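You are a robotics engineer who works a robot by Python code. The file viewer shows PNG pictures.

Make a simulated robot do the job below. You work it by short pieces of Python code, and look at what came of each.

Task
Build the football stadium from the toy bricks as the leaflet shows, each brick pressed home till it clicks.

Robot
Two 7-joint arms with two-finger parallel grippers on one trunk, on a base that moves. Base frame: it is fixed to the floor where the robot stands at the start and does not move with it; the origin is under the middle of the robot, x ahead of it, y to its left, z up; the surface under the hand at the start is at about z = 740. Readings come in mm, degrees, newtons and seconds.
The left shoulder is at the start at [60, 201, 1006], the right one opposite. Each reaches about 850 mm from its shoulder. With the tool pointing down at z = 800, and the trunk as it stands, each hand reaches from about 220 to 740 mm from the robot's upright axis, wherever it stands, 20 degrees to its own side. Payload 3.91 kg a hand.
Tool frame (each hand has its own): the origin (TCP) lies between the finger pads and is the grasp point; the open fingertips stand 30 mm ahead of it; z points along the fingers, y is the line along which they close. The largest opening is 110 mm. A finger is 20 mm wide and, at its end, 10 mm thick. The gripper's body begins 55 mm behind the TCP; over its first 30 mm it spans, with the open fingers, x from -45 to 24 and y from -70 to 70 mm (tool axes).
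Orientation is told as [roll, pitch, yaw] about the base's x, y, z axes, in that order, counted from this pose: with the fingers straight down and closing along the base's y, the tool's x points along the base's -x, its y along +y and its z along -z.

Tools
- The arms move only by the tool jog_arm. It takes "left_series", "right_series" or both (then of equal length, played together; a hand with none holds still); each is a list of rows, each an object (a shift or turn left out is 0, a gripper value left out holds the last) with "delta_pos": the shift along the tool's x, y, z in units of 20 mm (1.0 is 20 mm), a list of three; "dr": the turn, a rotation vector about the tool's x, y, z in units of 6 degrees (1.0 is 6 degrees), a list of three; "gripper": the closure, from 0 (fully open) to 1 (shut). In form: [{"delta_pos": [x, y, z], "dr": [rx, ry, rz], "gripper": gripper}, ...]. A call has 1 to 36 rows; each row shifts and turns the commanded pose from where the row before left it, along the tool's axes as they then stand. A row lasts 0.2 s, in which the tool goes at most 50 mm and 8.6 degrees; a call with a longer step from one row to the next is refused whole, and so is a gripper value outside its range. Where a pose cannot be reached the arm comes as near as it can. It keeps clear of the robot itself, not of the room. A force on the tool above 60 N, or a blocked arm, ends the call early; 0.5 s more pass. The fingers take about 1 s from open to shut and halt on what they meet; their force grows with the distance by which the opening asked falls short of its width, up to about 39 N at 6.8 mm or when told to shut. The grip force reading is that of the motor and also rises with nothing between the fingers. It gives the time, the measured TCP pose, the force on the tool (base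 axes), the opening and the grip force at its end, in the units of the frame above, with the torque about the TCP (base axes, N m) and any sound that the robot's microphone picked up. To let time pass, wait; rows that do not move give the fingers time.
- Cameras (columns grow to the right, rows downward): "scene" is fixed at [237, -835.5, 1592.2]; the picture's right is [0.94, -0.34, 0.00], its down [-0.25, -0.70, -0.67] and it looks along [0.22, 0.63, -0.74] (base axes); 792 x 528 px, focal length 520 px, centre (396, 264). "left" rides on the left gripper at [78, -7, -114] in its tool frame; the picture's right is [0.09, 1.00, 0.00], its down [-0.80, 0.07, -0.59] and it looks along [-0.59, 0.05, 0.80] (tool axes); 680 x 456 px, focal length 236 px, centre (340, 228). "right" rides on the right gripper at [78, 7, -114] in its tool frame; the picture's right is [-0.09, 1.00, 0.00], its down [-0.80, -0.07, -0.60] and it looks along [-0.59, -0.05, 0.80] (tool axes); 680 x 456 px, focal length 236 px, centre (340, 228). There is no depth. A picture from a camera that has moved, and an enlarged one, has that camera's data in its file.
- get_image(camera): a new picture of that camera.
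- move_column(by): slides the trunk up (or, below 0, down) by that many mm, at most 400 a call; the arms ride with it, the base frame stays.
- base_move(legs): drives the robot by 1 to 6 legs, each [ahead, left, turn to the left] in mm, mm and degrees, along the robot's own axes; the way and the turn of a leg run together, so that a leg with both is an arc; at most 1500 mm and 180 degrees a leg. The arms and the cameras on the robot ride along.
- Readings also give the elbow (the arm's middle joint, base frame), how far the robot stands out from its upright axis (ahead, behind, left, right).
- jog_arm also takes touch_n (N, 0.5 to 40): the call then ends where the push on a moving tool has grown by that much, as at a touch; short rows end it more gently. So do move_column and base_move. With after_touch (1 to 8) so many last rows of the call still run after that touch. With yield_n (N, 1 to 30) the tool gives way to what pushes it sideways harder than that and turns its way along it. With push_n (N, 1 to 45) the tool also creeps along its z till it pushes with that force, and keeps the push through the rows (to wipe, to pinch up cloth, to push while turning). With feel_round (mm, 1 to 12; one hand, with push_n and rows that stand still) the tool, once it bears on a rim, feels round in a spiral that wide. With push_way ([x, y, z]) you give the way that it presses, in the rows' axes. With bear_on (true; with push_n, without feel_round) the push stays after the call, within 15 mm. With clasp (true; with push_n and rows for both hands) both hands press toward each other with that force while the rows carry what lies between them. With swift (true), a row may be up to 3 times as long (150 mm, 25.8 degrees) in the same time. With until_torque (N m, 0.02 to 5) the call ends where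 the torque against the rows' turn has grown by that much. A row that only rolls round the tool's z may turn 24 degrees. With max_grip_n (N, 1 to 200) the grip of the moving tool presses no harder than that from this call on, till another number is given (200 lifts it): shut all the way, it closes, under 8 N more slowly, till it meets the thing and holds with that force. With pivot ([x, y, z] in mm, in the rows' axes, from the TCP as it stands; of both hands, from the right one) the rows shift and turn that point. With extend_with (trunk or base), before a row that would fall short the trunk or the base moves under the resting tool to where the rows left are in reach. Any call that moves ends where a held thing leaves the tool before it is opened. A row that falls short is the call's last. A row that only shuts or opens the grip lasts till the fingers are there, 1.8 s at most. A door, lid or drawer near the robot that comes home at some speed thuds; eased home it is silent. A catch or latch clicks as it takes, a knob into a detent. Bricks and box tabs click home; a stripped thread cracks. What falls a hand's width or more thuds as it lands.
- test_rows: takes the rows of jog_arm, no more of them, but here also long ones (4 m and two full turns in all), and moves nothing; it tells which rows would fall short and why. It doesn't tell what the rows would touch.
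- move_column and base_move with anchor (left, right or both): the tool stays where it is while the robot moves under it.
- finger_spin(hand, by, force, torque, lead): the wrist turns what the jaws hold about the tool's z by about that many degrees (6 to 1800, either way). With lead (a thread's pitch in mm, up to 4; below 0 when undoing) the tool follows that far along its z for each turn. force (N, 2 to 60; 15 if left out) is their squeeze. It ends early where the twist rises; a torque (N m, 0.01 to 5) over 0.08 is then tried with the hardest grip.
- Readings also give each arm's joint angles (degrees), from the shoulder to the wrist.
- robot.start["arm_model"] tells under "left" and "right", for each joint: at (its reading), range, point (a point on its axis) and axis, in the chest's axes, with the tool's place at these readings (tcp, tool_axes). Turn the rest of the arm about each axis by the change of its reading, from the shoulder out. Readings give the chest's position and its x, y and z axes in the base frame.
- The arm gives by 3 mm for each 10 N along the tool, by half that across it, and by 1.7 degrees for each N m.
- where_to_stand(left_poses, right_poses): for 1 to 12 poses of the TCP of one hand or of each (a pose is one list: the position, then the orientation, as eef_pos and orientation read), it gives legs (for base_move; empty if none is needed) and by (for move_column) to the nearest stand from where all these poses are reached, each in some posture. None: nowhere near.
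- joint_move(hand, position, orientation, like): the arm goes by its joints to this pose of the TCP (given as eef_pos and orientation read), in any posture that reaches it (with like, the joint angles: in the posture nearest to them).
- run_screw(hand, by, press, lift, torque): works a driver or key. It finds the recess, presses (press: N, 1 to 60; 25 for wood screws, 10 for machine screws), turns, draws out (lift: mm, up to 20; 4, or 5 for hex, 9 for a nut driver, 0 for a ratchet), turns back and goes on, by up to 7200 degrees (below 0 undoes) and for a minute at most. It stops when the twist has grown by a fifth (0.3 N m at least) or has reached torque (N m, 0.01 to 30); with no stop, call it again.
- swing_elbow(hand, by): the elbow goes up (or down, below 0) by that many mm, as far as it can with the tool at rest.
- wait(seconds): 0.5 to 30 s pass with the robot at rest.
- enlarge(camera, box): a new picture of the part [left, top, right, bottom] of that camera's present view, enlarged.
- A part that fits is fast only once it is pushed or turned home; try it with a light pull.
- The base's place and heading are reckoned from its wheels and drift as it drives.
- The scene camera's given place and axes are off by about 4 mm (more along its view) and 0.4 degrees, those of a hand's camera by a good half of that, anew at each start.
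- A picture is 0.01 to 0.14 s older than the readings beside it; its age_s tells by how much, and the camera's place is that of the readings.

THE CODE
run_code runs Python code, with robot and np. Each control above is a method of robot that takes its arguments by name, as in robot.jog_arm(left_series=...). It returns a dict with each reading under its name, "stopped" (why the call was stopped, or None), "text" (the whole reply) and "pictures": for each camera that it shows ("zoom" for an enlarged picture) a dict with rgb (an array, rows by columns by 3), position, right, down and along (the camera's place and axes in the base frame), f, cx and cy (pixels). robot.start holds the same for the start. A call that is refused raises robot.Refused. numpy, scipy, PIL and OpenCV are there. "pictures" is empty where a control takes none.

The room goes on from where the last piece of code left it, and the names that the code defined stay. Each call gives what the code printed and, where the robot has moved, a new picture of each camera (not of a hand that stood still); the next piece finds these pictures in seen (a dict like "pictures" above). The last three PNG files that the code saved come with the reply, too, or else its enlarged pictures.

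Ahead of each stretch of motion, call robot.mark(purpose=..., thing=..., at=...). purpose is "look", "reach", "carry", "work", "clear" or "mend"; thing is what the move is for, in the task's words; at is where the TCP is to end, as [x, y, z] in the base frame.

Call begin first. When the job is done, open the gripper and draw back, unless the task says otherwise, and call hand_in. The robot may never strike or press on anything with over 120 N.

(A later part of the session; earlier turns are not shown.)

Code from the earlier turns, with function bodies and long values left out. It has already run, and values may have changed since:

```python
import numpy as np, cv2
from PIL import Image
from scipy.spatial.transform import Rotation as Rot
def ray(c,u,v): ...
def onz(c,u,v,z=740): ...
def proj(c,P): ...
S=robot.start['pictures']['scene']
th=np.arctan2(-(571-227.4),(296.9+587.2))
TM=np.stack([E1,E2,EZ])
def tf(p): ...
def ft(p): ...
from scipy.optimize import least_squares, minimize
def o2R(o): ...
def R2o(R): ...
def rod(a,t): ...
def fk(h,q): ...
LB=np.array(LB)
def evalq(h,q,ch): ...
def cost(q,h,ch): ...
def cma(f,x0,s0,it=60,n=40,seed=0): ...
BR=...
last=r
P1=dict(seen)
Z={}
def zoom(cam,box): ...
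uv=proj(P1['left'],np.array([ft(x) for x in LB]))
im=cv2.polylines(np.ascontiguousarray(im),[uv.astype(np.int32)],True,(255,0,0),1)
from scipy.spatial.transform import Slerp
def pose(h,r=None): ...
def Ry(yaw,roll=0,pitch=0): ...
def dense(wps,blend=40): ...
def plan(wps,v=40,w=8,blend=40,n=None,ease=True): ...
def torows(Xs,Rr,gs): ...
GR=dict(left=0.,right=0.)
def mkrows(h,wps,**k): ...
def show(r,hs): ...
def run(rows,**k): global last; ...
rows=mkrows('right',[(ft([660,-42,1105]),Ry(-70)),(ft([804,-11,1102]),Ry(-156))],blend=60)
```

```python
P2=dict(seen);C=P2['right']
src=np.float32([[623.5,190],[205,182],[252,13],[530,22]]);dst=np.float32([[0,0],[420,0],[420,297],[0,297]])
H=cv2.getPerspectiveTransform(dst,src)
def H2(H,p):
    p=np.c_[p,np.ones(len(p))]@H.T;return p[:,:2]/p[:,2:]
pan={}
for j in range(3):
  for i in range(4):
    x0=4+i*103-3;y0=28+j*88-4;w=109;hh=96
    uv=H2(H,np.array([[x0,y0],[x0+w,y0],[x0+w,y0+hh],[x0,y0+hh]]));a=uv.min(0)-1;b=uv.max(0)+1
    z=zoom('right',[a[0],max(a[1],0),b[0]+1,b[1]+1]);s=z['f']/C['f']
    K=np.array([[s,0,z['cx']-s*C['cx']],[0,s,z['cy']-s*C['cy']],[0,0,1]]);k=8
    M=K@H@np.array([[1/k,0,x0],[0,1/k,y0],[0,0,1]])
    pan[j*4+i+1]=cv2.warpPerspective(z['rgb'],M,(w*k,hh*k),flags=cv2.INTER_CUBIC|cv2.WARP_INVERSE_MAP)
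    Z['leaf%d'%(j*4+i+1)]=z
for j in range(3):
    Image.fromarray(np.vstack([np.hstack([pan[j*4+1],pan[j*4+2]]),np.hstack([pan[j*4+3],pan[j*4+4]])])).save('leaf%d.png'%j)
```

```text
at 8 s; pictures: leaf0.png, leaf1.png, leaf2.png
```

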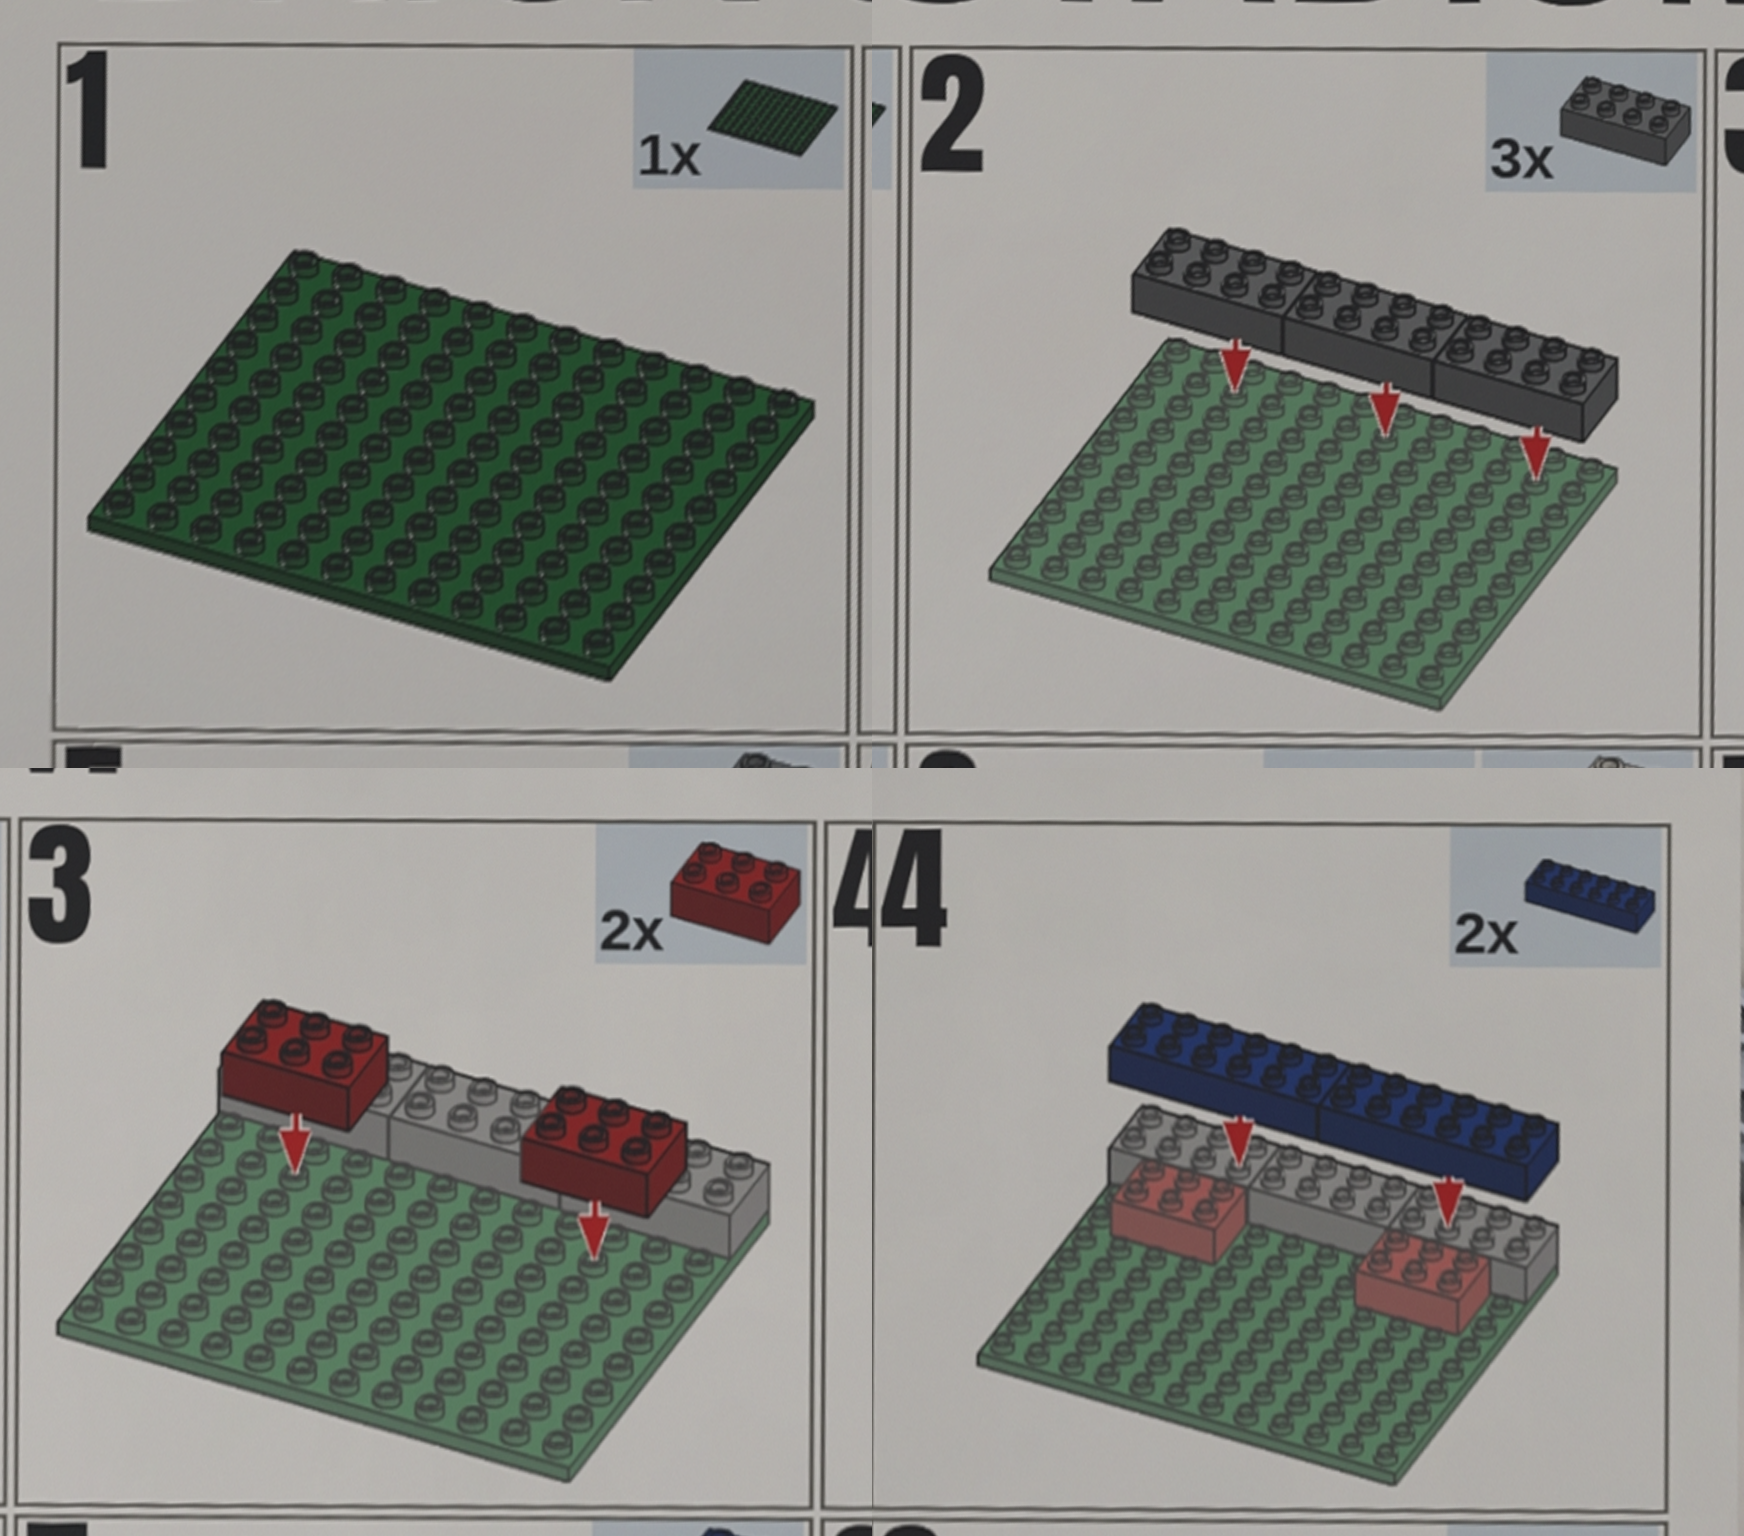

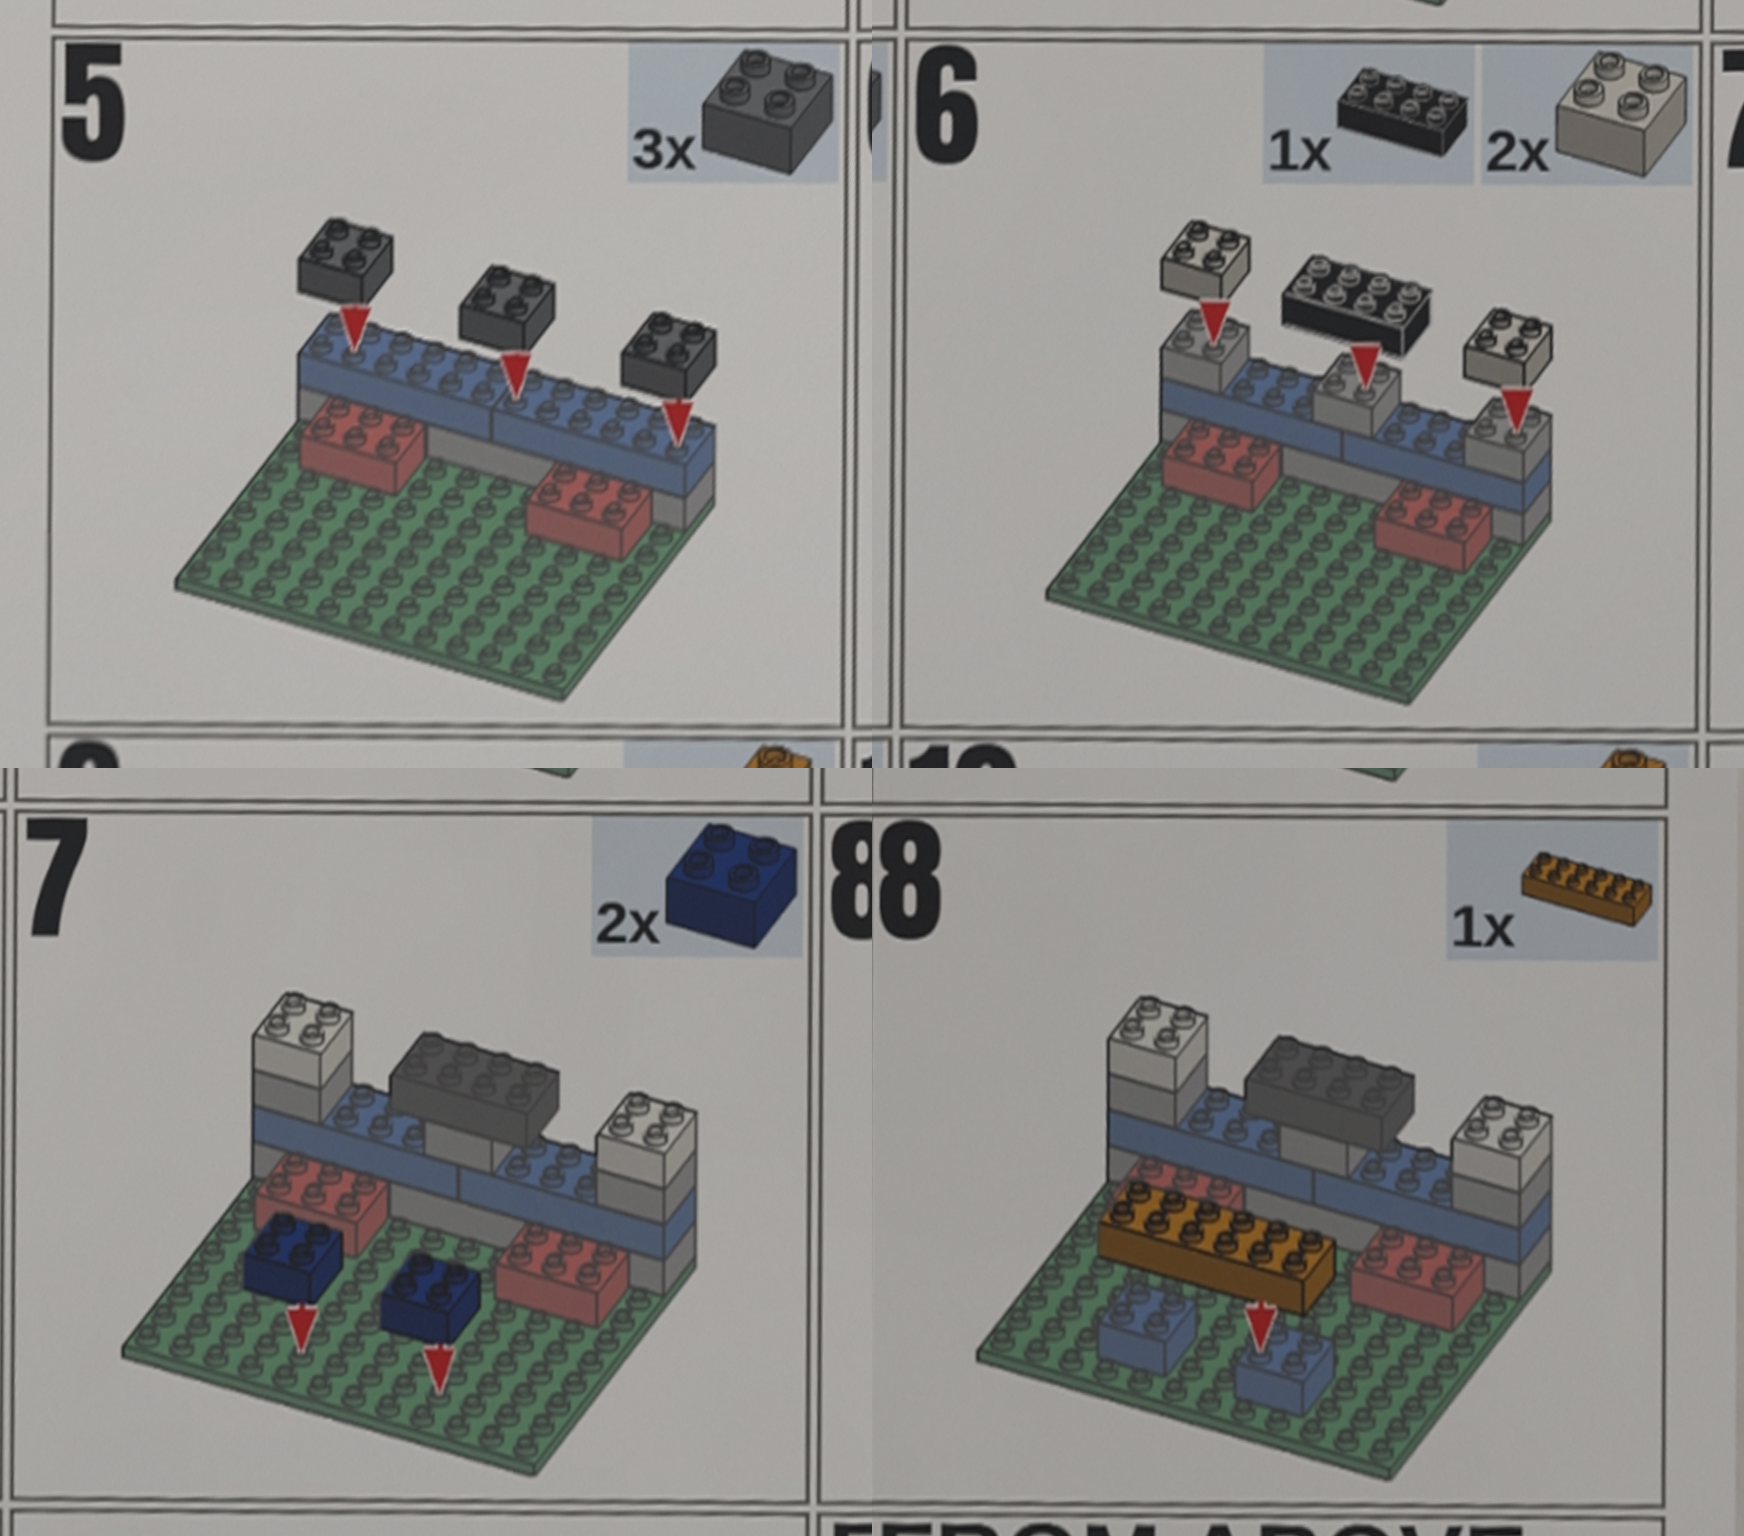

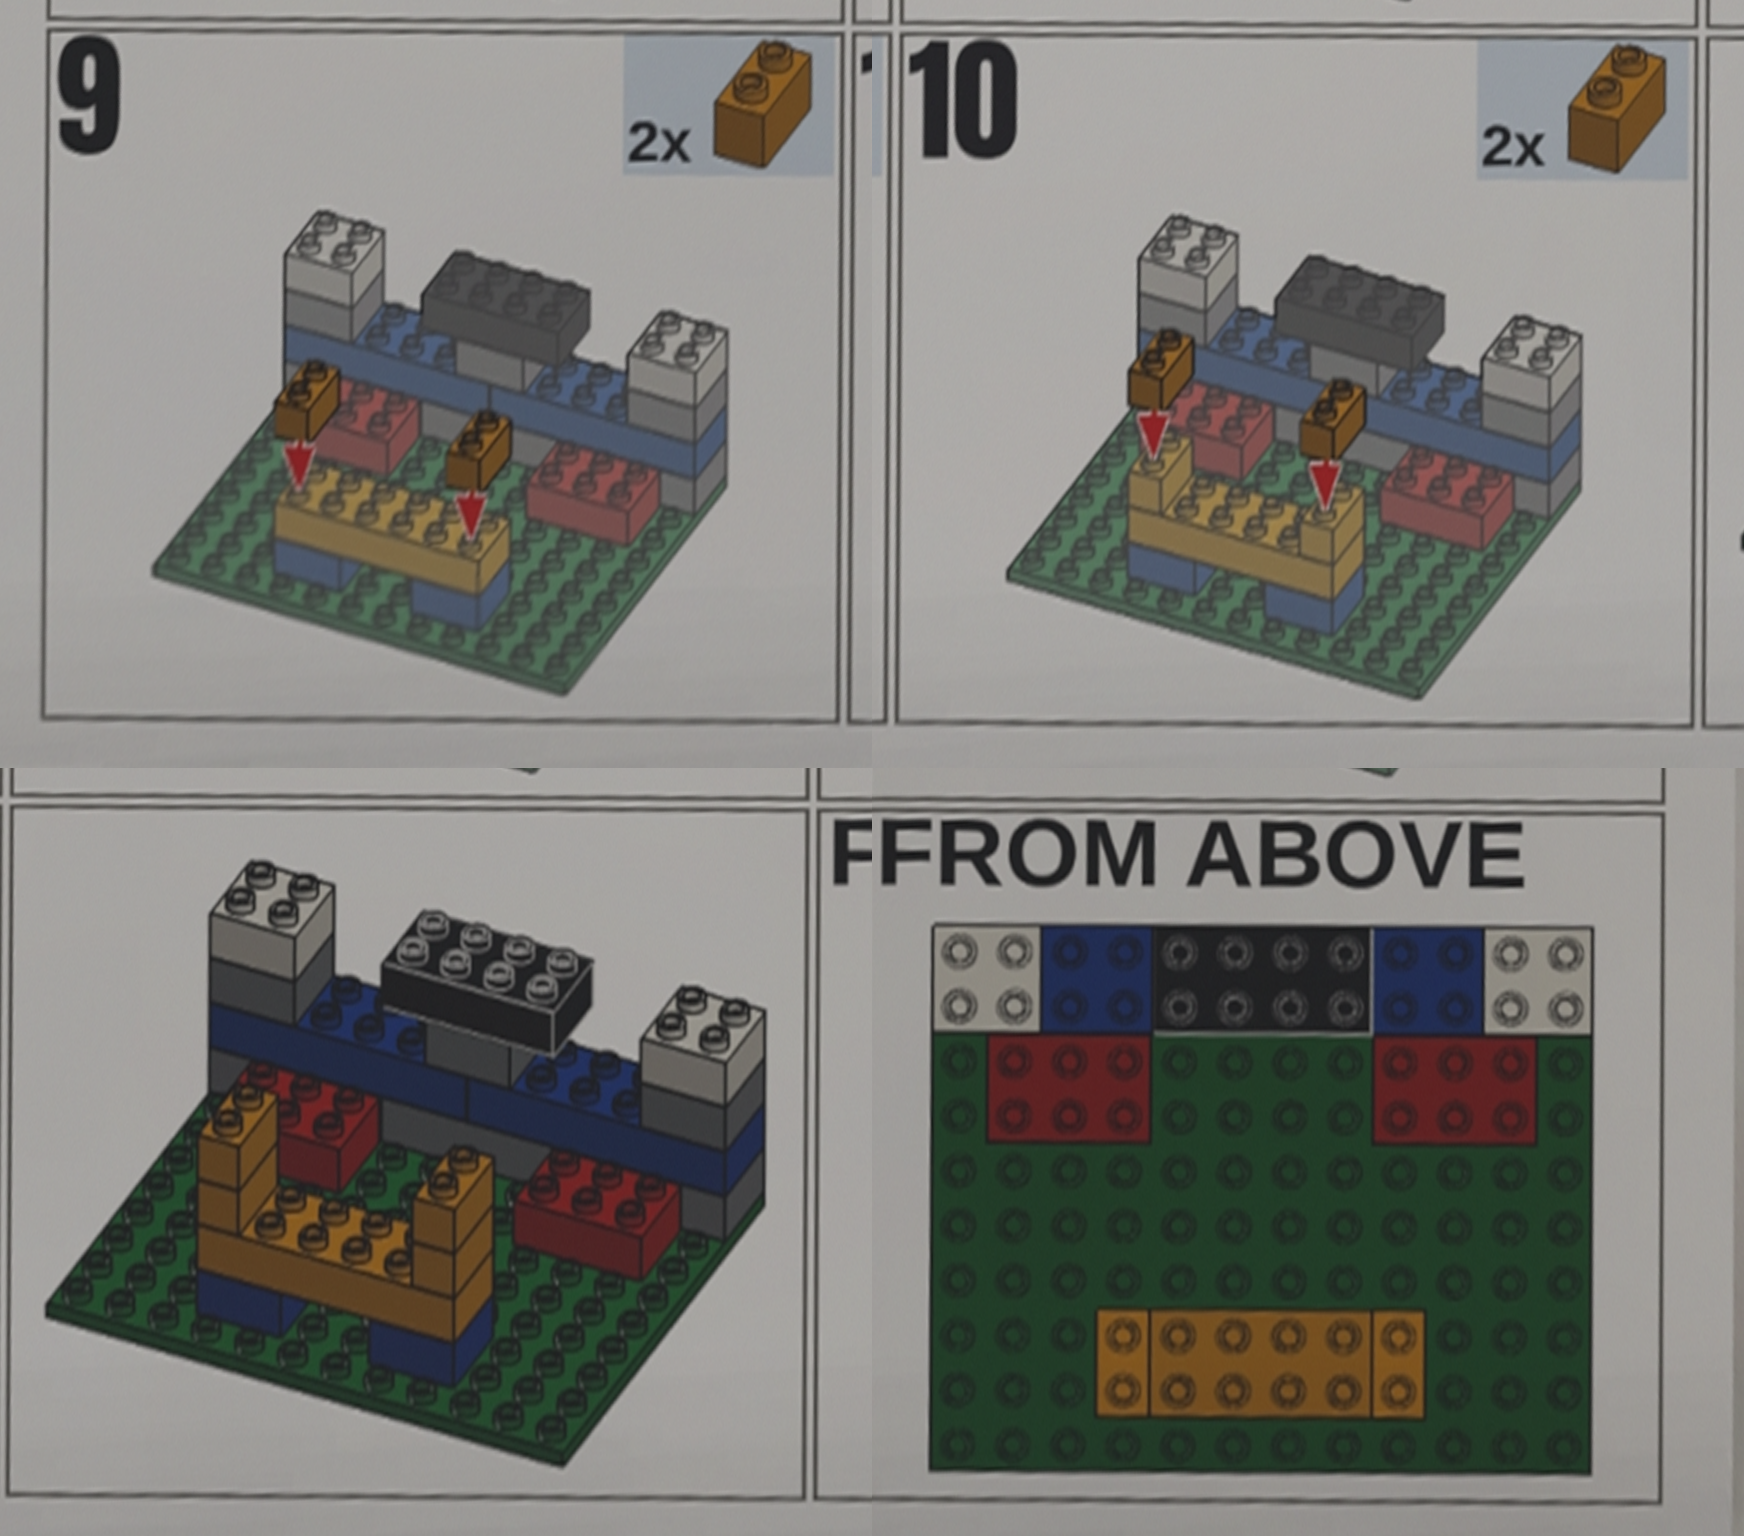

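```python
Z['r2_plate']=zoom('right',[45,15,215,170])
Z['r2_w']=zoom('right',[160,0,274,76])
Z['r2_near']=zoom('right',[95,150,235,235])
a=zoom('left',[230,50,344,126]);b=zoom('left',[110,0,250,70])
Z['l1_g22b']=a
Image.fromarray(np.vstack([a['rgb'],b['rgb']])).save('a.png');Image.fromarray(Z['r2_plate']['rgb']).save('b.png')
print(a['f'],b['f'],a['rgb'].shape,b['rgb'].shape)
```

```text
1411.0 1148.9 (456, 680, 3) (456, 680, 3)
at 8 s; pictures: a.png, b.png
```

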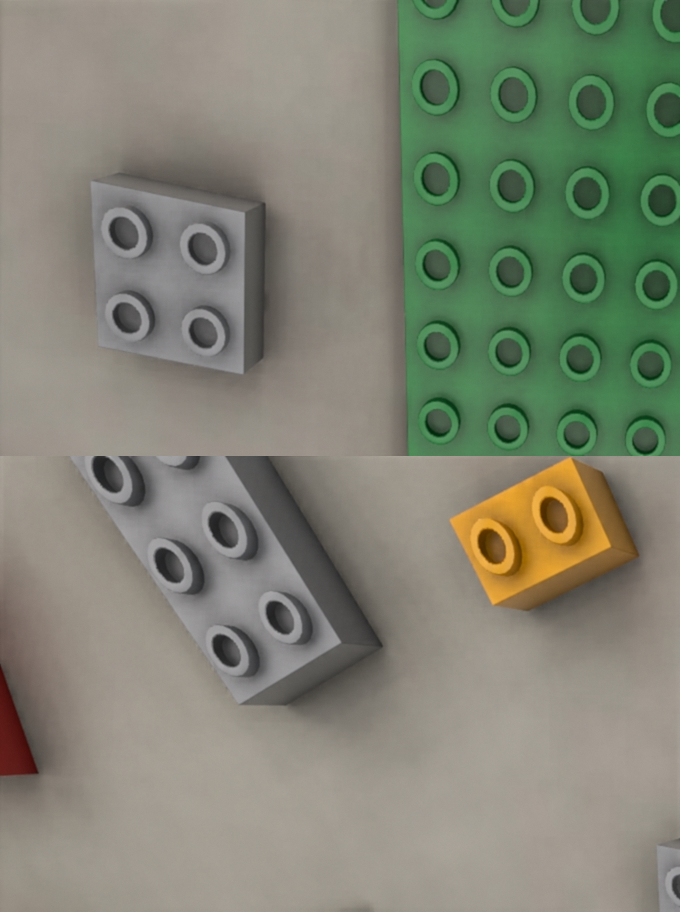

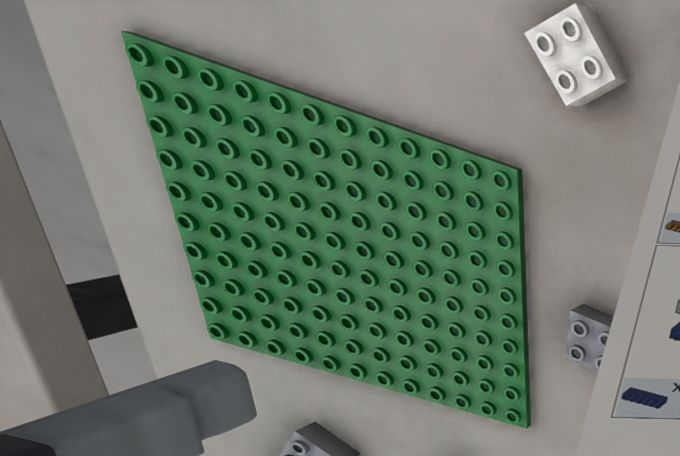

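```python
from scipy.ndimage import gaussian_filter
RI,RO=3.1,4.7
PPM=8
def ringk(ri=RI,ro=RO):
    n=int((ro+1)*PPM);y,x=np.mgrid[-n:n+1,-n:n+1]/PPM;r=np.hypot(x,y)+1e-9
    w=np.exp(-.5*((r-ri)/.15)**2)*1.3-np.exp(-.5*((r-ro)/.15)**2);w/=np.abs(w).sum()
    return (w*x/r).astype(np.float32),(w*y/r).astype(np.float32),n
KX,KY,KN=ringk()
def lum(c):
    if 'lum' not in c: c['lum']=np.log(c['rgb'].astype(np.float32).mean(2)+15)
    return c['lum']
def findstud(c,P,R,sr=3.0):
    "ring centre near the 3D point P in the plane with axes R[:,0],R[:,1]; gives uv, score, offset"
    n=KN+int(sr*PPM)+1;y,x=np.mgrid[-n:n+1,-n:n+1]/PPM
    X=P+x[...,None]*R[:,0]+y[...,None]*R[:,1];uv=proj(c,X).astype(np.float32)
    Hh,W=c['rgb'].shape[:2];m=uv[n-KN:n+KN,n-KN:n+KN]
    if m[...,0].min()<0 or m[...,1].min()<0 or m[...,0].max()>W or m[...,1].max()>Hh: return None
    I=cv2.remap(lum(c),uv[...,0]-.5,uv[...,1]-.5,cv2.INTER_CUBIC,borderMode=cv2.BORDER_REPLICATE)
    gx=gaussian_filter(I,1.5,order=(0,1))*PPM;gy=gaussian_filter(I,1.5,order=(1,0))*PPM;g=np.hypot(gx,gy)+.12
    sc=cv2.matchTemplate((gx/g).astype(np.float32),KX,cv2.TM_CCORR)+cv2.matchTemplate((gy/g).astype(np.float32),KY,cv2.TM_CCORR)
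    j,i=np.unravel_index(sc[1:-1,1:-1].argmax(),(sc.shape[0]-2,sc.shape[1]-2));j+=1;i+=1
    dx=.5*(sc[j,i-1]-sc[j,i+1])/(sc[j,i-1]-2*sc[j,i]+sc[j,i+1]-1e-9);dy=.5*(sc[j-1,i]-sc[j+1,i])/(sc[j-1,i]-2*sc[j,i]+sc[j+1,i]-1e-9)
    off=np.array([i+np.clip(dx,-1,1)-(n-KN),j+np.clip(dy,-1,1)-(n-KN)])/PPM
    return proj(c,P+off[0]*R[:,0]+off[1]*R[:,1]),float(sc[j,i]),off
def Rz(a): return Rot.from_euler('z',a,degrees=True).as_matrix()
def grid(nx,ny,p=16.): return np.array([[(i-(nx-1)/2)*p,(j-(ny-1)/2)*p,0] for i in range(nx) for j in range(ny)])
def detect(cs,t,R,G,sr=3,thr=.25):
    obs=[]
    for k,g in enumerate(G):
        best=None
        for c in cs:
            f=findstud(c,t+R@g,R,sr)
            if f is not None and f[1]>thr and (best is None or f[1]>best[3]): best=(c,g,f[0],f[1],k)
        if best: obs.append(best)
    return obs
def resid(obs,t,R):
    out=[]
    for c,g,uv,s,k in obs:
        P=t+R@g;d=ray(c,*uv);o=np.array(c['position']);X=o+d*((P-o)@R[:,2])/(d@R[:,2]);out.append((R.T@(X-P))[:2])
    return np.array(out)
def solve(obs,t,R,free=(0,1,2,3,4,5)):
    free=list(free)
    def un(x):
        v=np.zeros(6);v[free]=x;return t+v[:3],R@Rot.from_rotvec(np.radians(v[3:])).as_matrix()
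    def f(x):
        tt,RR=un(x);return np.concatenate([(proj(c,tt+RR@g)-uv)/c['f']*np.linalg.norm(t-c['position']) for c,g,uv,s,k in obs])
    r=least_squares(f,np.zeros(len(free)),loss='soft_l1',f_scale=.15);return un(r.x)
def draw(c,items,name=None):
    im=np.ascontiguousarray(c['rgb'].copy());a=np.linspace(0,2*np.pi,25)
    for t,R,G in items:
        for g in G:
            for rr in(RI,RO):
                uv=proj(c,t+(g+np.c_[rr*np.cos(a),rr*np.sin(a),0*a])@R.T)-.5
                if np.abs(uv).max()<3000: cv2.polylines(im,[(uv*16).astype(np.int32)],True,(255,0,255),1,cv2.LINE_AA,4)
    if name: Image.fromarray(im).save(name)
    return im
GP=grid(10,12)
def init4(c,uvs,idx):
    obs=[(c,GP[k],np.array(uv,float),1,k) for uv,k in zip(uvs,idx)];return solve(obs,ft([696,353,750]),TM.T.copy())
for nm,uvs,idx in [('l1_plate',[(154,56),(569,98),(158,399),(476,425)],[0,11,108,119]),('r2_plate',[(513,415),(215,331),(502,179),(138,54)],[0,11,108,119])]:
    c=Z[nm];t,R=init4(c,uvs,idx)
    for it in range(2):
        obs=detect([c],t,R,GP);t,R=solve(obs,t,R)
    e=resid(obs,t,R);print(nm,len(obs),np.round(tf(t),2).tolist(),np.round(Rot.from_matrix(TM@R).as_euler('xyz',degrees=True),2).tolist(),e.std(0).round(3).tolist(),np.mean([o[3] for o in obs]))
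    c['fit']=(t,R,obs);draw(c,[(t,R,GP)],nm+'.png')
```

```text
l1_plate 120 [689.52, 341.44, 750.96] [0.09, 0.3, 0.56] [0.036, 0.036] 0.6149329836169879
r2_plate 120 [690.23, 338.8, 746.21] [0.15, -0.03, 0.51] [0.056, 0.091] 0.5458330171803634
at 8 s; pictures: l1_plate.png, r2_plate.png
```

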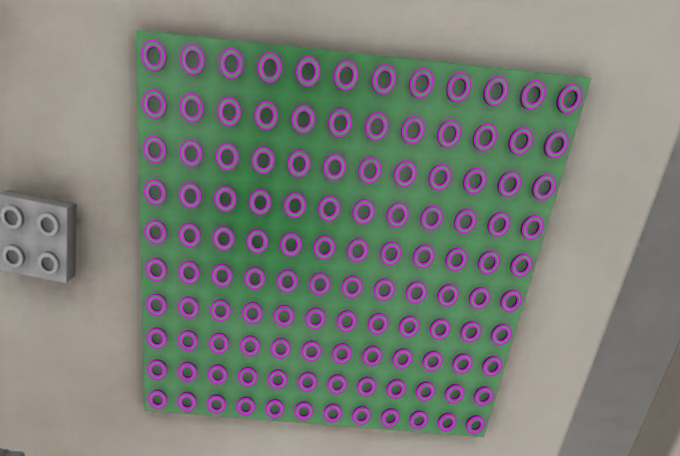

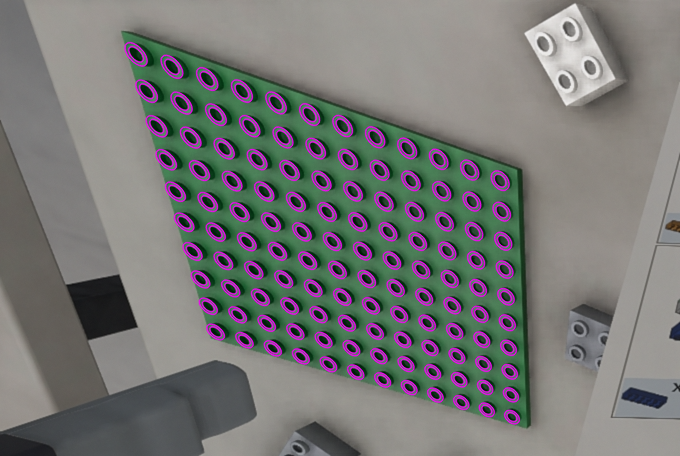

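```python
def scoremap(c,P,R,rad,ppm=4):
    n=int(rad*PPM)+KN;y,x=np.mgrid[-n:n+1,-n:n+1]/PPM
    X=P+x[...,None]*R[:,0]+y[...,None]*R[:,1];uv=proj(c,X).astype(np.float32)
    I=cv2.remap(lum(c),uv[...,0]-.5,uv[...,1]-.5,cv2.INTER_CUBIC,borderMode=cv2.BORDER_REPLICATE)
    gx=gaussian_filter(I,1.8,order=(0,1))*PPM;gy=gaussian_filter(I,1.8,order=(1,0))*PPM;g=np.hypot(gx,gy)+.12
    return cv2.matchTemplate((gx/g).astype(np.float32),KX,cv2.TM_CCORR)+cv2.matchTemplate((gy/g).astype(np.float32),KY,cv2.TM_CCORR)
def search(c,P,R,G,sr=12,yaws=np.arange(-90,90,1.5)):
    rad=sr+np.linalg.norm(G,axis=1).max()+1;sc=scoremap(c,P,R,rad);sc=cv2.dilate(sc,np.ones((3,3)))*.5+sc*.5
    n=(sc.shape[0]-1)//2;m=int(sr*PPM);best=(-9,)
    for a in yaws:
        g=np.round((G@Rz(a).T)[:,:2]*PPM).astype(int);A=sum(sc[n+j-m:n+j+m+1,n+i-m:n+i+m+1] for i,j in g)/len(G)
        j,i=np.unravel_index(A.argmax(),A.shape)
        if A[j,i]>best[0]: best=(A[j,i],a,(i-m)/PPM,(j-m)/PPM)
    return P+best[2]*R[:,0]+best[3]*R[:,1],R@Rz(best[1]),best[0]
def dims(n):
    d=[int(x) for x in n if x.isdigit()];return d[1],d[0]   # long axis along the brick's x
def yawof(R): 
    v=TM@R[:,0];return np.degrees(np.arctan2(v[1],v[0]))
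def zoomat(cam,base,pts,margin=4,minw=None):
    uv=proj(base,pts);a=uv.min(0)-margin;b=uv.max(0)+margin;Hh,W=base['rgb'].shape[:2]
    w=max(b[0]-a[0],(b[1]-a[1])*W/Hh,minw or W/6);w=min(w,W);h=w*Hh/W;cx,cy=(a+b)/2
    x0=np.clip(cx-w/2,0,W-w);y0=np.clip(cy-h/2,0,Hh-h)
    return zoom(cam,[np.floor(x0),np.floor(y0),min(W,np.ceil(x0+w)),min(Hh,np.ceil(y0+h))])
def box(t,R,nx,ny,m=2): return np.array([t+R@[sx*(nx*8+m),sy*(ny*8+m),z] for sx in(-1,1) for sy in(-1,1) for z in(0,-24)])
BS={};tiles=[]
for n,p in BR.items():
    nx,ny=dims(n);G=grid(nx,ny);P=onz(S,p[0],p[1]-1,763.8)
    c=zoomat('scene',S,[P])
    t,R,s=search(c,P,TM.T,G)
    obs=detect([c],t,R,G,1.5,.1)
    if len(obs)>=2: t,R=solve(obs,t,R,(0,1,5))
    BS[n]=(t,R);print(n,tf(t),round(yawof(R),1),round(s,2),len(obs))
    im=draw(c,[(t,R,G)]);u,v=proj(c,t).astype(int);im=np.pad(im,((140,140),(200,200),(0,0)))[v:v+280,u:u+400];tiles.append(cv2.resize(im,(250,175),interpolation=cv2.INTER_AREA))
Image.fromarray(np.vstack([np.hstack(tiles[i*7:i*7+7]) for i in range(3)])).save('a.png')
c=zoomat('scene',S,box(ft([696,353,751]),TM.T,10,12));Z['s_plate']=c
t,R,s=search(c,ft([696,353,751]),TM.T,GP,7,np.arange(-3,3,.3));obs=detect([c],t,R,GP,1.5,.1);t,R=solve(obs,t,R,(0,1,5));print('plate',tf(t),yawof(R),s,len(obs),resid(obs,t,R).std(0));c['fit']=(t,R,obs)
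t,R=solve(obs,t,R);print(tf(t),Rot.from_matrix(TM@R).as_euler('xyz',degrees=True))
```

```text
o12a [461.  421.5 763.8] -47.6 0.59 2
g24a [536.  396.  763.8] -31.2 0.62 8
w22a [464.3 283.7 763.8] -83.0 0.67 4
g22a [553.5 292.2 763.8] -67.5 0.61 4
b26a [516.8 219.1 763.8] 4.1 0.5 12
o12b [620.3 167.3 763.8] -66.2 0.53 2
g22b [695.4 201.  763.8] -5.3 0.63 4
g24b [508.8  65.1 763.8] 76.2 0.62 8
g24c [622.4  90.5 763.8] 26.8 0.58 8
r23a [653.7   6.9 763.8] -2.5 0.6 6
k24 [547.  -67.6 763.8] 15.7 0.45 8
o12c [629.1 -48.  763.8] 7.5 0.63 2
r23b [ 514.2 -150.5  763.8] 3.2 0.48 6
g22c [ 652.1 -138.9  763.8] -19.2 0.63 4
b26b [ 576.1 -253.6  763.8] 6.9 0.61 12
o26 [ 517.4 -341.   763.8] -7.0 0.63 12
b22a [ 623.8 -366.4  763.8] -39.4 0.56 4
o12d [ 596.6 -429.8  763.8] -32.1 0.66 2
b22b [844.2 409.8 763.8] 36.3 0.28 4
r22 [908.8 309.1 763.8] -63.7 0.5 4
w22b [841.1 216.5 763.8] -50.4 0.57 4
plate [696.2 345.9 751. ] 0.42062952265591697 0.54471153 120 [0.3 0.6]
[695.2 339.8 756. ] [ 0.2 -0.2  0.4]
at 8 s; pictures: a.png
```

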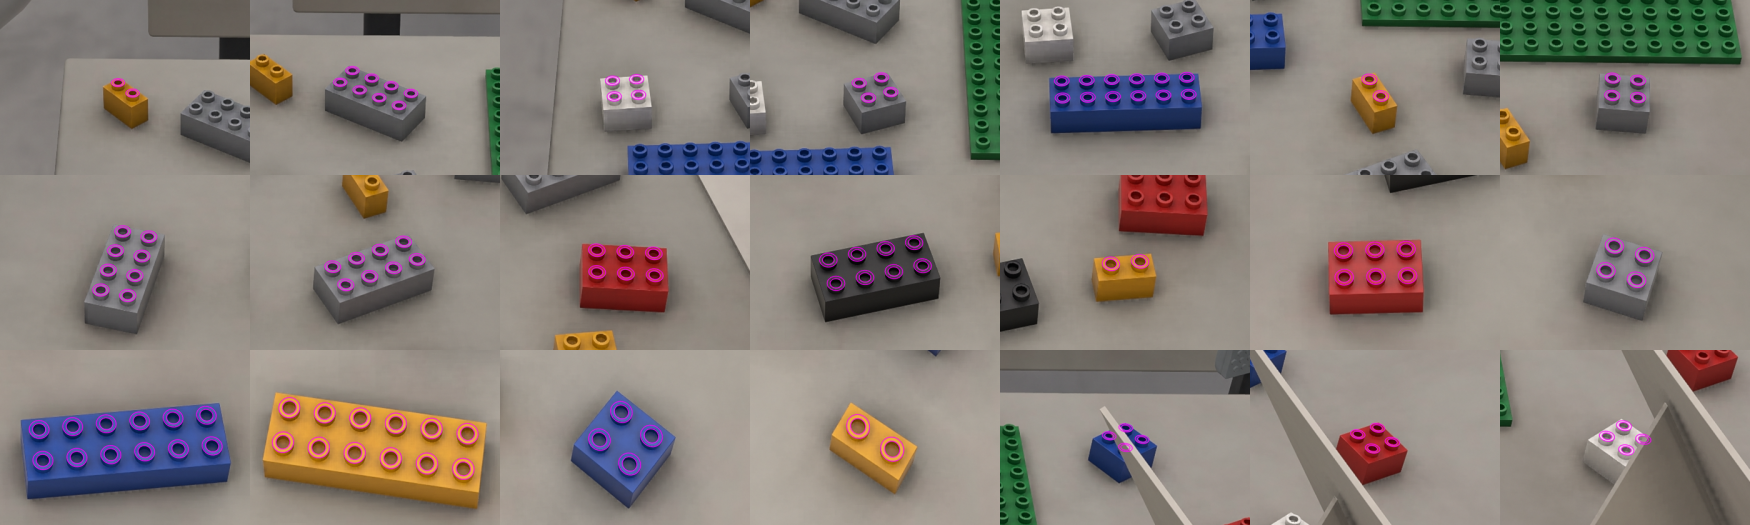

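```python
def fitbrick(cs,n,t0,R0,sr=12,dy=12,free=(0,1,5)):
    nx,ny=dims(n);G=grid(nx,ny)
    t,R,s=search(cs[0],t0,R0,G,sr,np.arange(-dy,dy+.1,1.5))
    obs=detect(cs,t,R,G,1.5,.15)
    if len(obs)<2: return t,R,s,obs
    t,R=solve(obs,t,R,free);obs=detect(cs,t,R,G,1.,.15);t,R=solve(obs,t,R,free)
    return t,R,s,obs
HB={}
def inside(c,P,m=15):
    u,v=proj(c,P);return m<u<c['rgb'].shape[1]-m and m<v<c['rgb'].shape[0]-m
for n in ['b22b','w22b','g22b','o12b','r23a']:
    Z['l1_'+n]=zoomat('left',P1['left'],[BS[n][0]])
for k in Z:
    if k.startswith('leaf') or k in('l1_st','s_plate'): continue
    for n in BS:
        if inside(Z[k],BS[n][0],30):
            t,R,s,obs=fitbrick([Z[k]],n,*BS[n],sr=12,dy=18)
            if s>.4: print(k,n,tf(t),tf(t-BS[n][0]),round(yawof(R),1),round(yawof(BS[n][1]),1),round(s,2),len(obs));HB[k[0],n]=(t,R)
c=Z['r1_plate'];t,R,s=search(c,ft([690,340,751]),TM.T,GP,7,np.arange(-3,3,.3));obs=detect([c],t,R,GP,1.5,.1);t,R=solve(obs,t,R);obs=detect([c],t,R,GP,1.5,.1);t,R=solve(obs,t,R)
print(tf(t),Rot.from_matrix(TM@R).as_euler('xyz',degrees=True),len(obs),resid(obs,t,R).std(0));c['fit']=(t,R,obs)
```

```text
l1_plate g22b [689.2 197.8 763.8] [-6.2 -3.2  0. ] -5.2 -5.3 0.67 2
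r1_a r23b [ 514.2 -152.2  763.8] [ 0.  -1.6  0. ] 3.5 3.2 0.53 6
r1_a g22c [ 650.1 -140.8  763.8] [-2.  -1.9  0. ] -19.1 -19.2 0.58 4
r1_a b26b [ 575.6 -253.6  763.8] [-0.4 -0.   0. ] 6.9 6.9 0.54 12
r1_a o26 [ 518.2 -340.3  763.8] [0.8 0.7 0. ] -7.0 -7.0 0.63 12
r1_a b22a [ 623.3 -364.8  763.8] [-0.4  1.6  0. ] -39.5 -39.4 0.5 4
r1_a o12d [ 596.8 -427.7  763.8] [0.2 2.1 0. ] -32.1 -32.1 0.57 2
r1_b o12b [617.4 159.6 763.8] [-2.9 -7.6  0. ] -66.4 -66.2 0.61 2
r1_b g22b [691.1 192.8 763.8] [-4.3 -8.2  0. ] -5.2 -5.3 0.57 4
r1_b g24b [508.1  59.3 763.8] [-0.8 -5.7  0. ] 76.4 76.2 0.64 8
r1_b g24c [619.7  84.4 763.8] [-2.6 -6.1  0. ] 27.0 26.8 0.61 8
r1_b r23a [650.9   2.5 763.8] [-2.8 -4.4  0. ] -2.2 -2.5 0.52 6
r1_b k24 [546.2 -70.4 763.8] [-0.8 -2.8  0. ] 15.9 15.7 0.5 8
r1_b o12c [627.  -51.5 763.8] [-2.1 -3.6  0. ] 7.2 7.5 0.52 2
r1_c g24a [533.4 383.8 763.8] [ -2.5 -12.2   0. ] -31.3 -31.2 0.58 6
r1_c w22a [463.3 273.8 763.8] [-1.  -9.9  0. ] -82.9 -83.0 0.64 2
r1_c g22a [551.1 282.1 763.8] [ -2.4 -10.1   0. ] -67.1 -67.5 0.56 4
r1_c b26a [515.2 210.1 763.8] [-1.6 -8.9  0. ] 4.4 4.1 0.41 12
r1_plate o12b [617.5 159.7 763.8] [-2.8 -7.5  0. ] -66.2 -66.2 0.57 1
r1_plate g22b [691.1 192.8 763.8] [-4.3 -8.1  0. ] -5.1 -5.3 0.56 4
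r2_plate g22b [691.7 193.4 763.8] [-3.7 -7.6  0. ] -5.3 -5.3 0.49 4
r2_plate w22b [834.9 208.4 763.8] [-6.2 -8.1  0. ] -50.2 -50.4 0.64 4
r2_w w22b [834.8 208.4 763.8] [-6.2 -8.   0. ] -50.2 -50.4 0.67 4
r2_near o12a [460.5 409.9 763.8] [ -0.5 -11.6   0. ] -47.4 -47.6 0.55 2
r2_near g24a [534.3 384.9 763.8] [ -1.7 -11.1   0. ] -31.3 -31.2 0.58 8
r2_near w22a [463.9 274.8 763.8] [-0.4 -8.9  0. ] -82.8 -83.0 0.66 4
r2_near g22a [551.8 283.1 763.8] [-1.7 -9.1  0. ] -67.1 -67.5 0.62 4
r2_near b26a [515.9 211.3 763.8] [-0.9 -7.7  0. ] 4.0 4.1 0.51 12
l1_g22b g22b [689.1 197.7 763.8] [-6.3 -3.3  0. ] -5.2 -5.3 0.74 4
l1_b22b b22b [836.4 404.3 763.8] [-7.8 -5.6  0. ] 35.6 36.3 0.45 4
l1_w22b w22b [833.6 212.9 763.8] [-7.5 -3.6  0. ] -50.2 -50.4 0.65 4
l1_o12b o12b [614.7 164.3 763.8] [-5.7 -2.9  0. ] -66.1 -66.2 0.77 2
l1_r23a r23a [648.4   5.6 763.8] [-5.3 -1.3  0. ] -2.4 -2.5 0.55 6
[693.4 339.2 746.4] [ 0.  -0.   0.6] 120 [0.1 0.1]
at 8 s; pictures: 061_zoom.png, 062_zoom.png, 063_zoom.png
```

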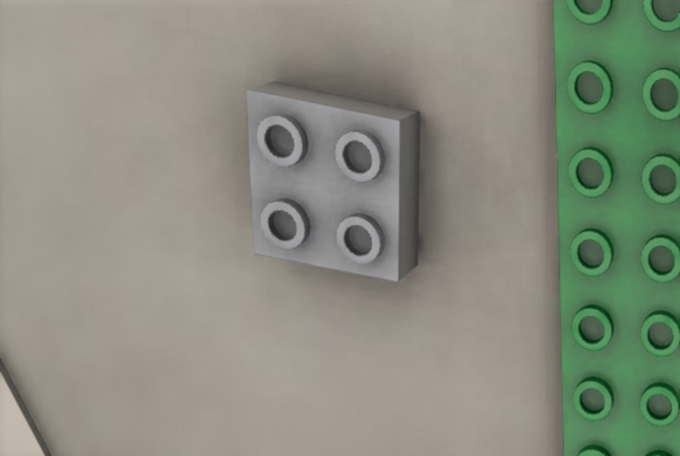

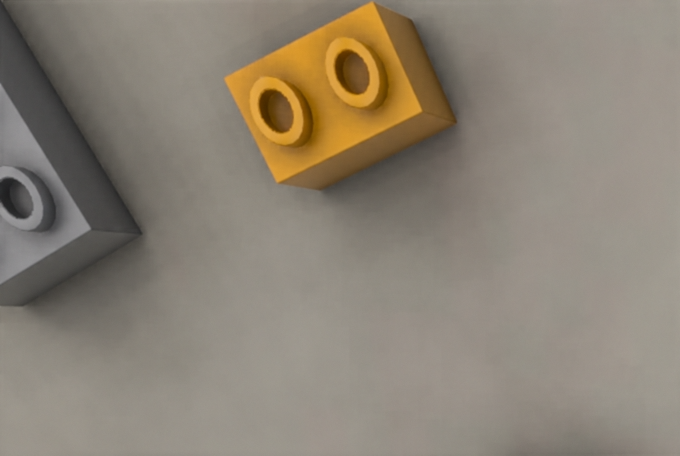

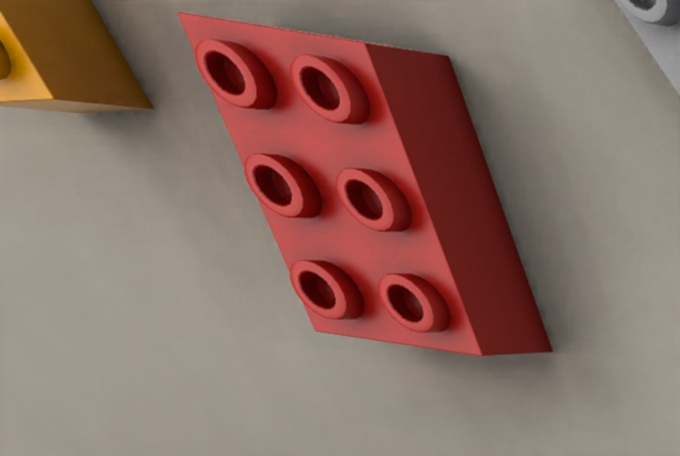

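```python
OBS=[]   # (camera name, shot id, object, pinhole dict, object points, uv, sigma)
def slim(c): return {k:c[k] for k in('position','right','down','along','f','cx','cy')}
def addobs(cam,shot,name,obs,sig=.12):
    if not obs: return
    c0=slim(obs[0][0]);c0.update(f=1000.,cx=0.,cy=0.)
    G=np.array([o[1] for o in obs]);uv=np.array([(o[2]-[o[0]['cx'],o[0]['cy']])/o[0]['f']*1000 for o in obs])
    if len(G)>16:
        Hm,_=cv2.findHomography(G[:,:2],uv,0);hull=cv2.convexHull(G[:,:2].astype(np.float32))[:,0];m=G[:,:2].mean(0)
        G2=np.r_[m+(hull-m)*.8,[m]];uv=H2(Hm,G2);G=np.c_[G2,np.zeros(len(G2))];sig=sig*.6
    OBS.append((cam,shot,name,c0,G,uv,sig))
for k in Z:
    if k.startswith('leaf') or k=='l1_st': continue
    cam={'l':'left','r':'right','s':'scene'}[k[0]]
    if 'fit' in Z[k]: addobs(cam,k[:2] if cam!='scene' else 's_','plate',Z[k]['fit'][2],.12 if cam!='scene' else .3)
    if cam=='scene': continue
    for n in BS:
        if inside(Z[k],BS[n][0],30):
            t,R,s,obs=fitbrick([Z[k]],n,*BS[n],sr=13,dy=6)
            if s>.4 and len(obs)>=2: addobs(cam,k[:2],n,obs,.2)
for n,(t,R) in BS.items():
    if n in('b22b','w22b'): continue
    G=grid(*dims(n));G=G[[0,-1]];addobs('scene','s_',n,[(S,g,proj(S,t+R@g)) for g in G],.3)
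OBJ={n:np.r_[tf(t)[:2],yawof(R)] for n,(t,R) in BS.items()};OBJ['plate']=np.array([690.5,340,.55])
CE=dict(left=np.zeros(6),right=np.zeros(6),scene=np.zeros(6));SE={};GL=np.array([763.8,750.,1.]) # brick stud top, plate stud top, scale
def corr(c,e):
    "camera dict with its mount error e (camera axes) applied"
    A=np.stack([c['right'],c['down'],c['along']],1);A2=A@Rot.from_rotvec(np.radians(e[3:])).as_matrix()
    d=dict(c);d.update(position=np.array(c['position'])+A@e[:3],right=A2[:,0],down=A2[:,1],along=A2[:,2]);return d
def objpose(n):
    o=OBJ[n];return ft([o[0],o[1],GL[1] if n.startswith('plate') else GL[0]]),TM.T@Rz(o[2])
EXTRA=[]
def BA(verbose=True):
    global GL
    from scipy.sparse import lil_matrix
    names=sorted({o[2] for o in OBS});shots=sorted({o[1] for o in OBS if o[0]!='scene'});cams=['left','right','scene']
    io={n:21+3*i for i,n in enumerate(names)};b=21+3*len(names);ish={s:b+6*i for i,s in enumerate(shots)}
    x0=np.concatenate([CE[c] for c in cams]+[GL]+[OBJ[n] for n in names]+[SE.get(s,np.zeros(6)) for s in shots])
    ps=np.r_[[2]*3,[.22]*3,[2]*3,[.22]*3,[8]*3,[.6]*3,2.5,4,.006,[1e4]*(3*len(names)),([.35]*3+[.08]*3)*len(shots)];pm=np.zeros(len(x0));pm[18:21]=[763.8,750,1];pm[21:b]=x0[21:b]
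    def blk(x,ob):
        cam,shot,n,c,G,uv,sig=ob;i=cams.index(cam)*6;e=x[i:i+6]+(x[ish[shot]:ish[shot]+6] if shot in ish else 0)
        o=x[io[n]:io[n]+3];t=ft([o[0],o[1],x[19] if n.startswith('plate') else x[18]]);a=np.radians(o[2])+th
        R=np.array([[np.cos(a),-np.sin(a),0],[np.sin(a),np.cos(a),0],[0,0,1]])
        return ((proj(corr(c,e),t+x[20]*G@R.T)-uv)*np.linalg.norm(t-c['position'])/1000/sig).ravel()
    x=x0.copy()
    for it in range(4):
        A=np.diag(1/ps**2);g=(x-pm)/ps**2;rs=[]
        for ob in OBS:
            i=cams.index(ob[0])*6;ix=list(range(i,i+6))+[18,19,20]+list(range(io[ob[2]],io[ob[2]]+3))
            r0=blk(x,ob);J=[]
            for j in ix:
                y=x.copy();y[j]+=1e-4;J.append((blk(y,ob)-r0)/1e-4)
            if ob[1] in ish: J+=J[:6];ix+=list(range(ish[ob[1]],ish[ob[1]]+6))
            J=np.array(J).T;w=1/np.sqrt(1+(r0/2)**2) if it else np.ones(len(r0));A[np.ix_(ix,ix)]+=J.T@(J*w[:,None]);g[ix]+=J.T@(w*r0);rs.append(r0)
        for idx,co,val,sg in EXTRA:
            co=np.array(co,float);A[np.ix_(idx,idx)]+=np.outer(co,co)/sg**2;g[idx]+=co*(co@x[idx]-val)/sg**2
        x=x-np.linalg.solve(A,g)
    sd=np.sqrt(np.diag(np.linalg.inv(A)))
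    for i,c in enumerate(cams): CE[c]=x[i*6:i*6+6]
    GL=x[18:21]
    for n in names: OBJ[n]=x[io[n]:io[n]+3]
    for s in shots: SE[s]=x[ish[s]:ish[s]+6]
    if verbose:
        print('rms',np.sqrt(np.mean(np.concatenate(rs)**2)).round(2),'GL',GL.round(4).tolist(),sd[18:21].round(4).tolist())
        for i,c in enumerate(cams[:2]): print(c,CE[c].round(2).tolist(),sd[i*6:i*6+6].round(2).tolist())
BA();print(SE)
for n in OBJ: print(n,OBJ[n])
# stand from two views
def tri(pairs):
    A=np.zeros((3,3));b=np.zeros(3)
    for c,uv in pairs:
        d=ray(c,*uv);d/=np.linalg.norm(d);M=np.eye(3)-np.outer(d,d);A+=M;b+=M@np.array(c['position'])
    return np.linalg.solve(A,b)
Sc=corr(S,CE['scene']);R2c=corr(P2['right'],CE['right']);L1c=corr(P1['left'],CE['left'])
print('top l',tf(tri([(Sc,(527,157)),(R2c,(205,182))])),'top r',tf(tri([(Sc,(659,339)),(R2c,(623.5,190))])),'bot',tf(onz(R2c,252,13,745)),tf(onz(R2c,530,22,745)))
print('rib l',tf(onz(Sc,508,282,743)),tf(tri([(Sc,(558,207)),(L1c,(24,239))])),'rib r',tf(onz(Sc,565,386,743)),'base',tf(onz(Sc,487,256,742)),tf(onz(Sc,582,430,742)))
```

```text
rms 0.56 GL [763.1588, 750.047, 0.998] [1.4265, 1.4491, 0.003]
left [-2.87, -0.06, 2.01, -0.11, -0.05, -0.08] [1.12, 1.06, 1.12, 0.09, 0.11, 0.12]
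right [-0.17, 0.61, -3.13, 0.01, 0.03, 0.02] [0.55, 0.78, 1.2, 0.06, 0.09, 0.12]
{'l1': array([-0.1, -0. ,  0.1, -0. , -0. , -0. ]), 'r1': array([ 0. , -0.2,  0.2,  0. , -0.1,  0. ]), 'r2': array([-0. ,  0.2, -0.3, -0. ,  0.1, -0. ])}
o12a [458.3 412.5 -47.5]
g24a [532.7 387.4 -31.2]
w22a [461.9 276.5 -82.7]
g22a [550.4 284.8 -67.2]
b26a [514.1 212.5   4.1]
o12b [617.1 161.3 -66.1]
g22b [691.4 194.7  -5.2]
g24b [506.8  60.3  76.4]
g24c [619.4  85.4  26.9]
r23a [650.8   2.8  -2.4]
k24 [545.1 -70.6  15.8]
o12c [626.6 -51.6   7.2]
r23b [ 512.7 -153.     3.4]
g22c [ 649.8 -141.6  -19.1]
b26b [ 574.6 -255.2    7.1]
o26 [ 516.5 -342.6   -6.8]
b22a [ 622.6 -367.4  -39.5]
o12d [ 595.7 -430.7  -31.9]
b22b [838.1 400.8  35.7]
r22 [902.2 300.9 -63.7]
w22b [835.6 209.9 -50.1]
plate [691.6 338.    0.6]
top l [ 741.   107.5 1004. ] top r [ 864.8 -290.7 1003.3] bot [881.2 155.2 745. ] [1007.3 -244.4  745. ]
rib l [738.2  21.2 743. ] [795.5  33.  942.9] rib r [ 813.6 -220.4  743. ] base [700.4  95.7 742. ] [ 827.5 -302.3  742. ]
at 8 s; pictures: none, as the robot has not moved
```

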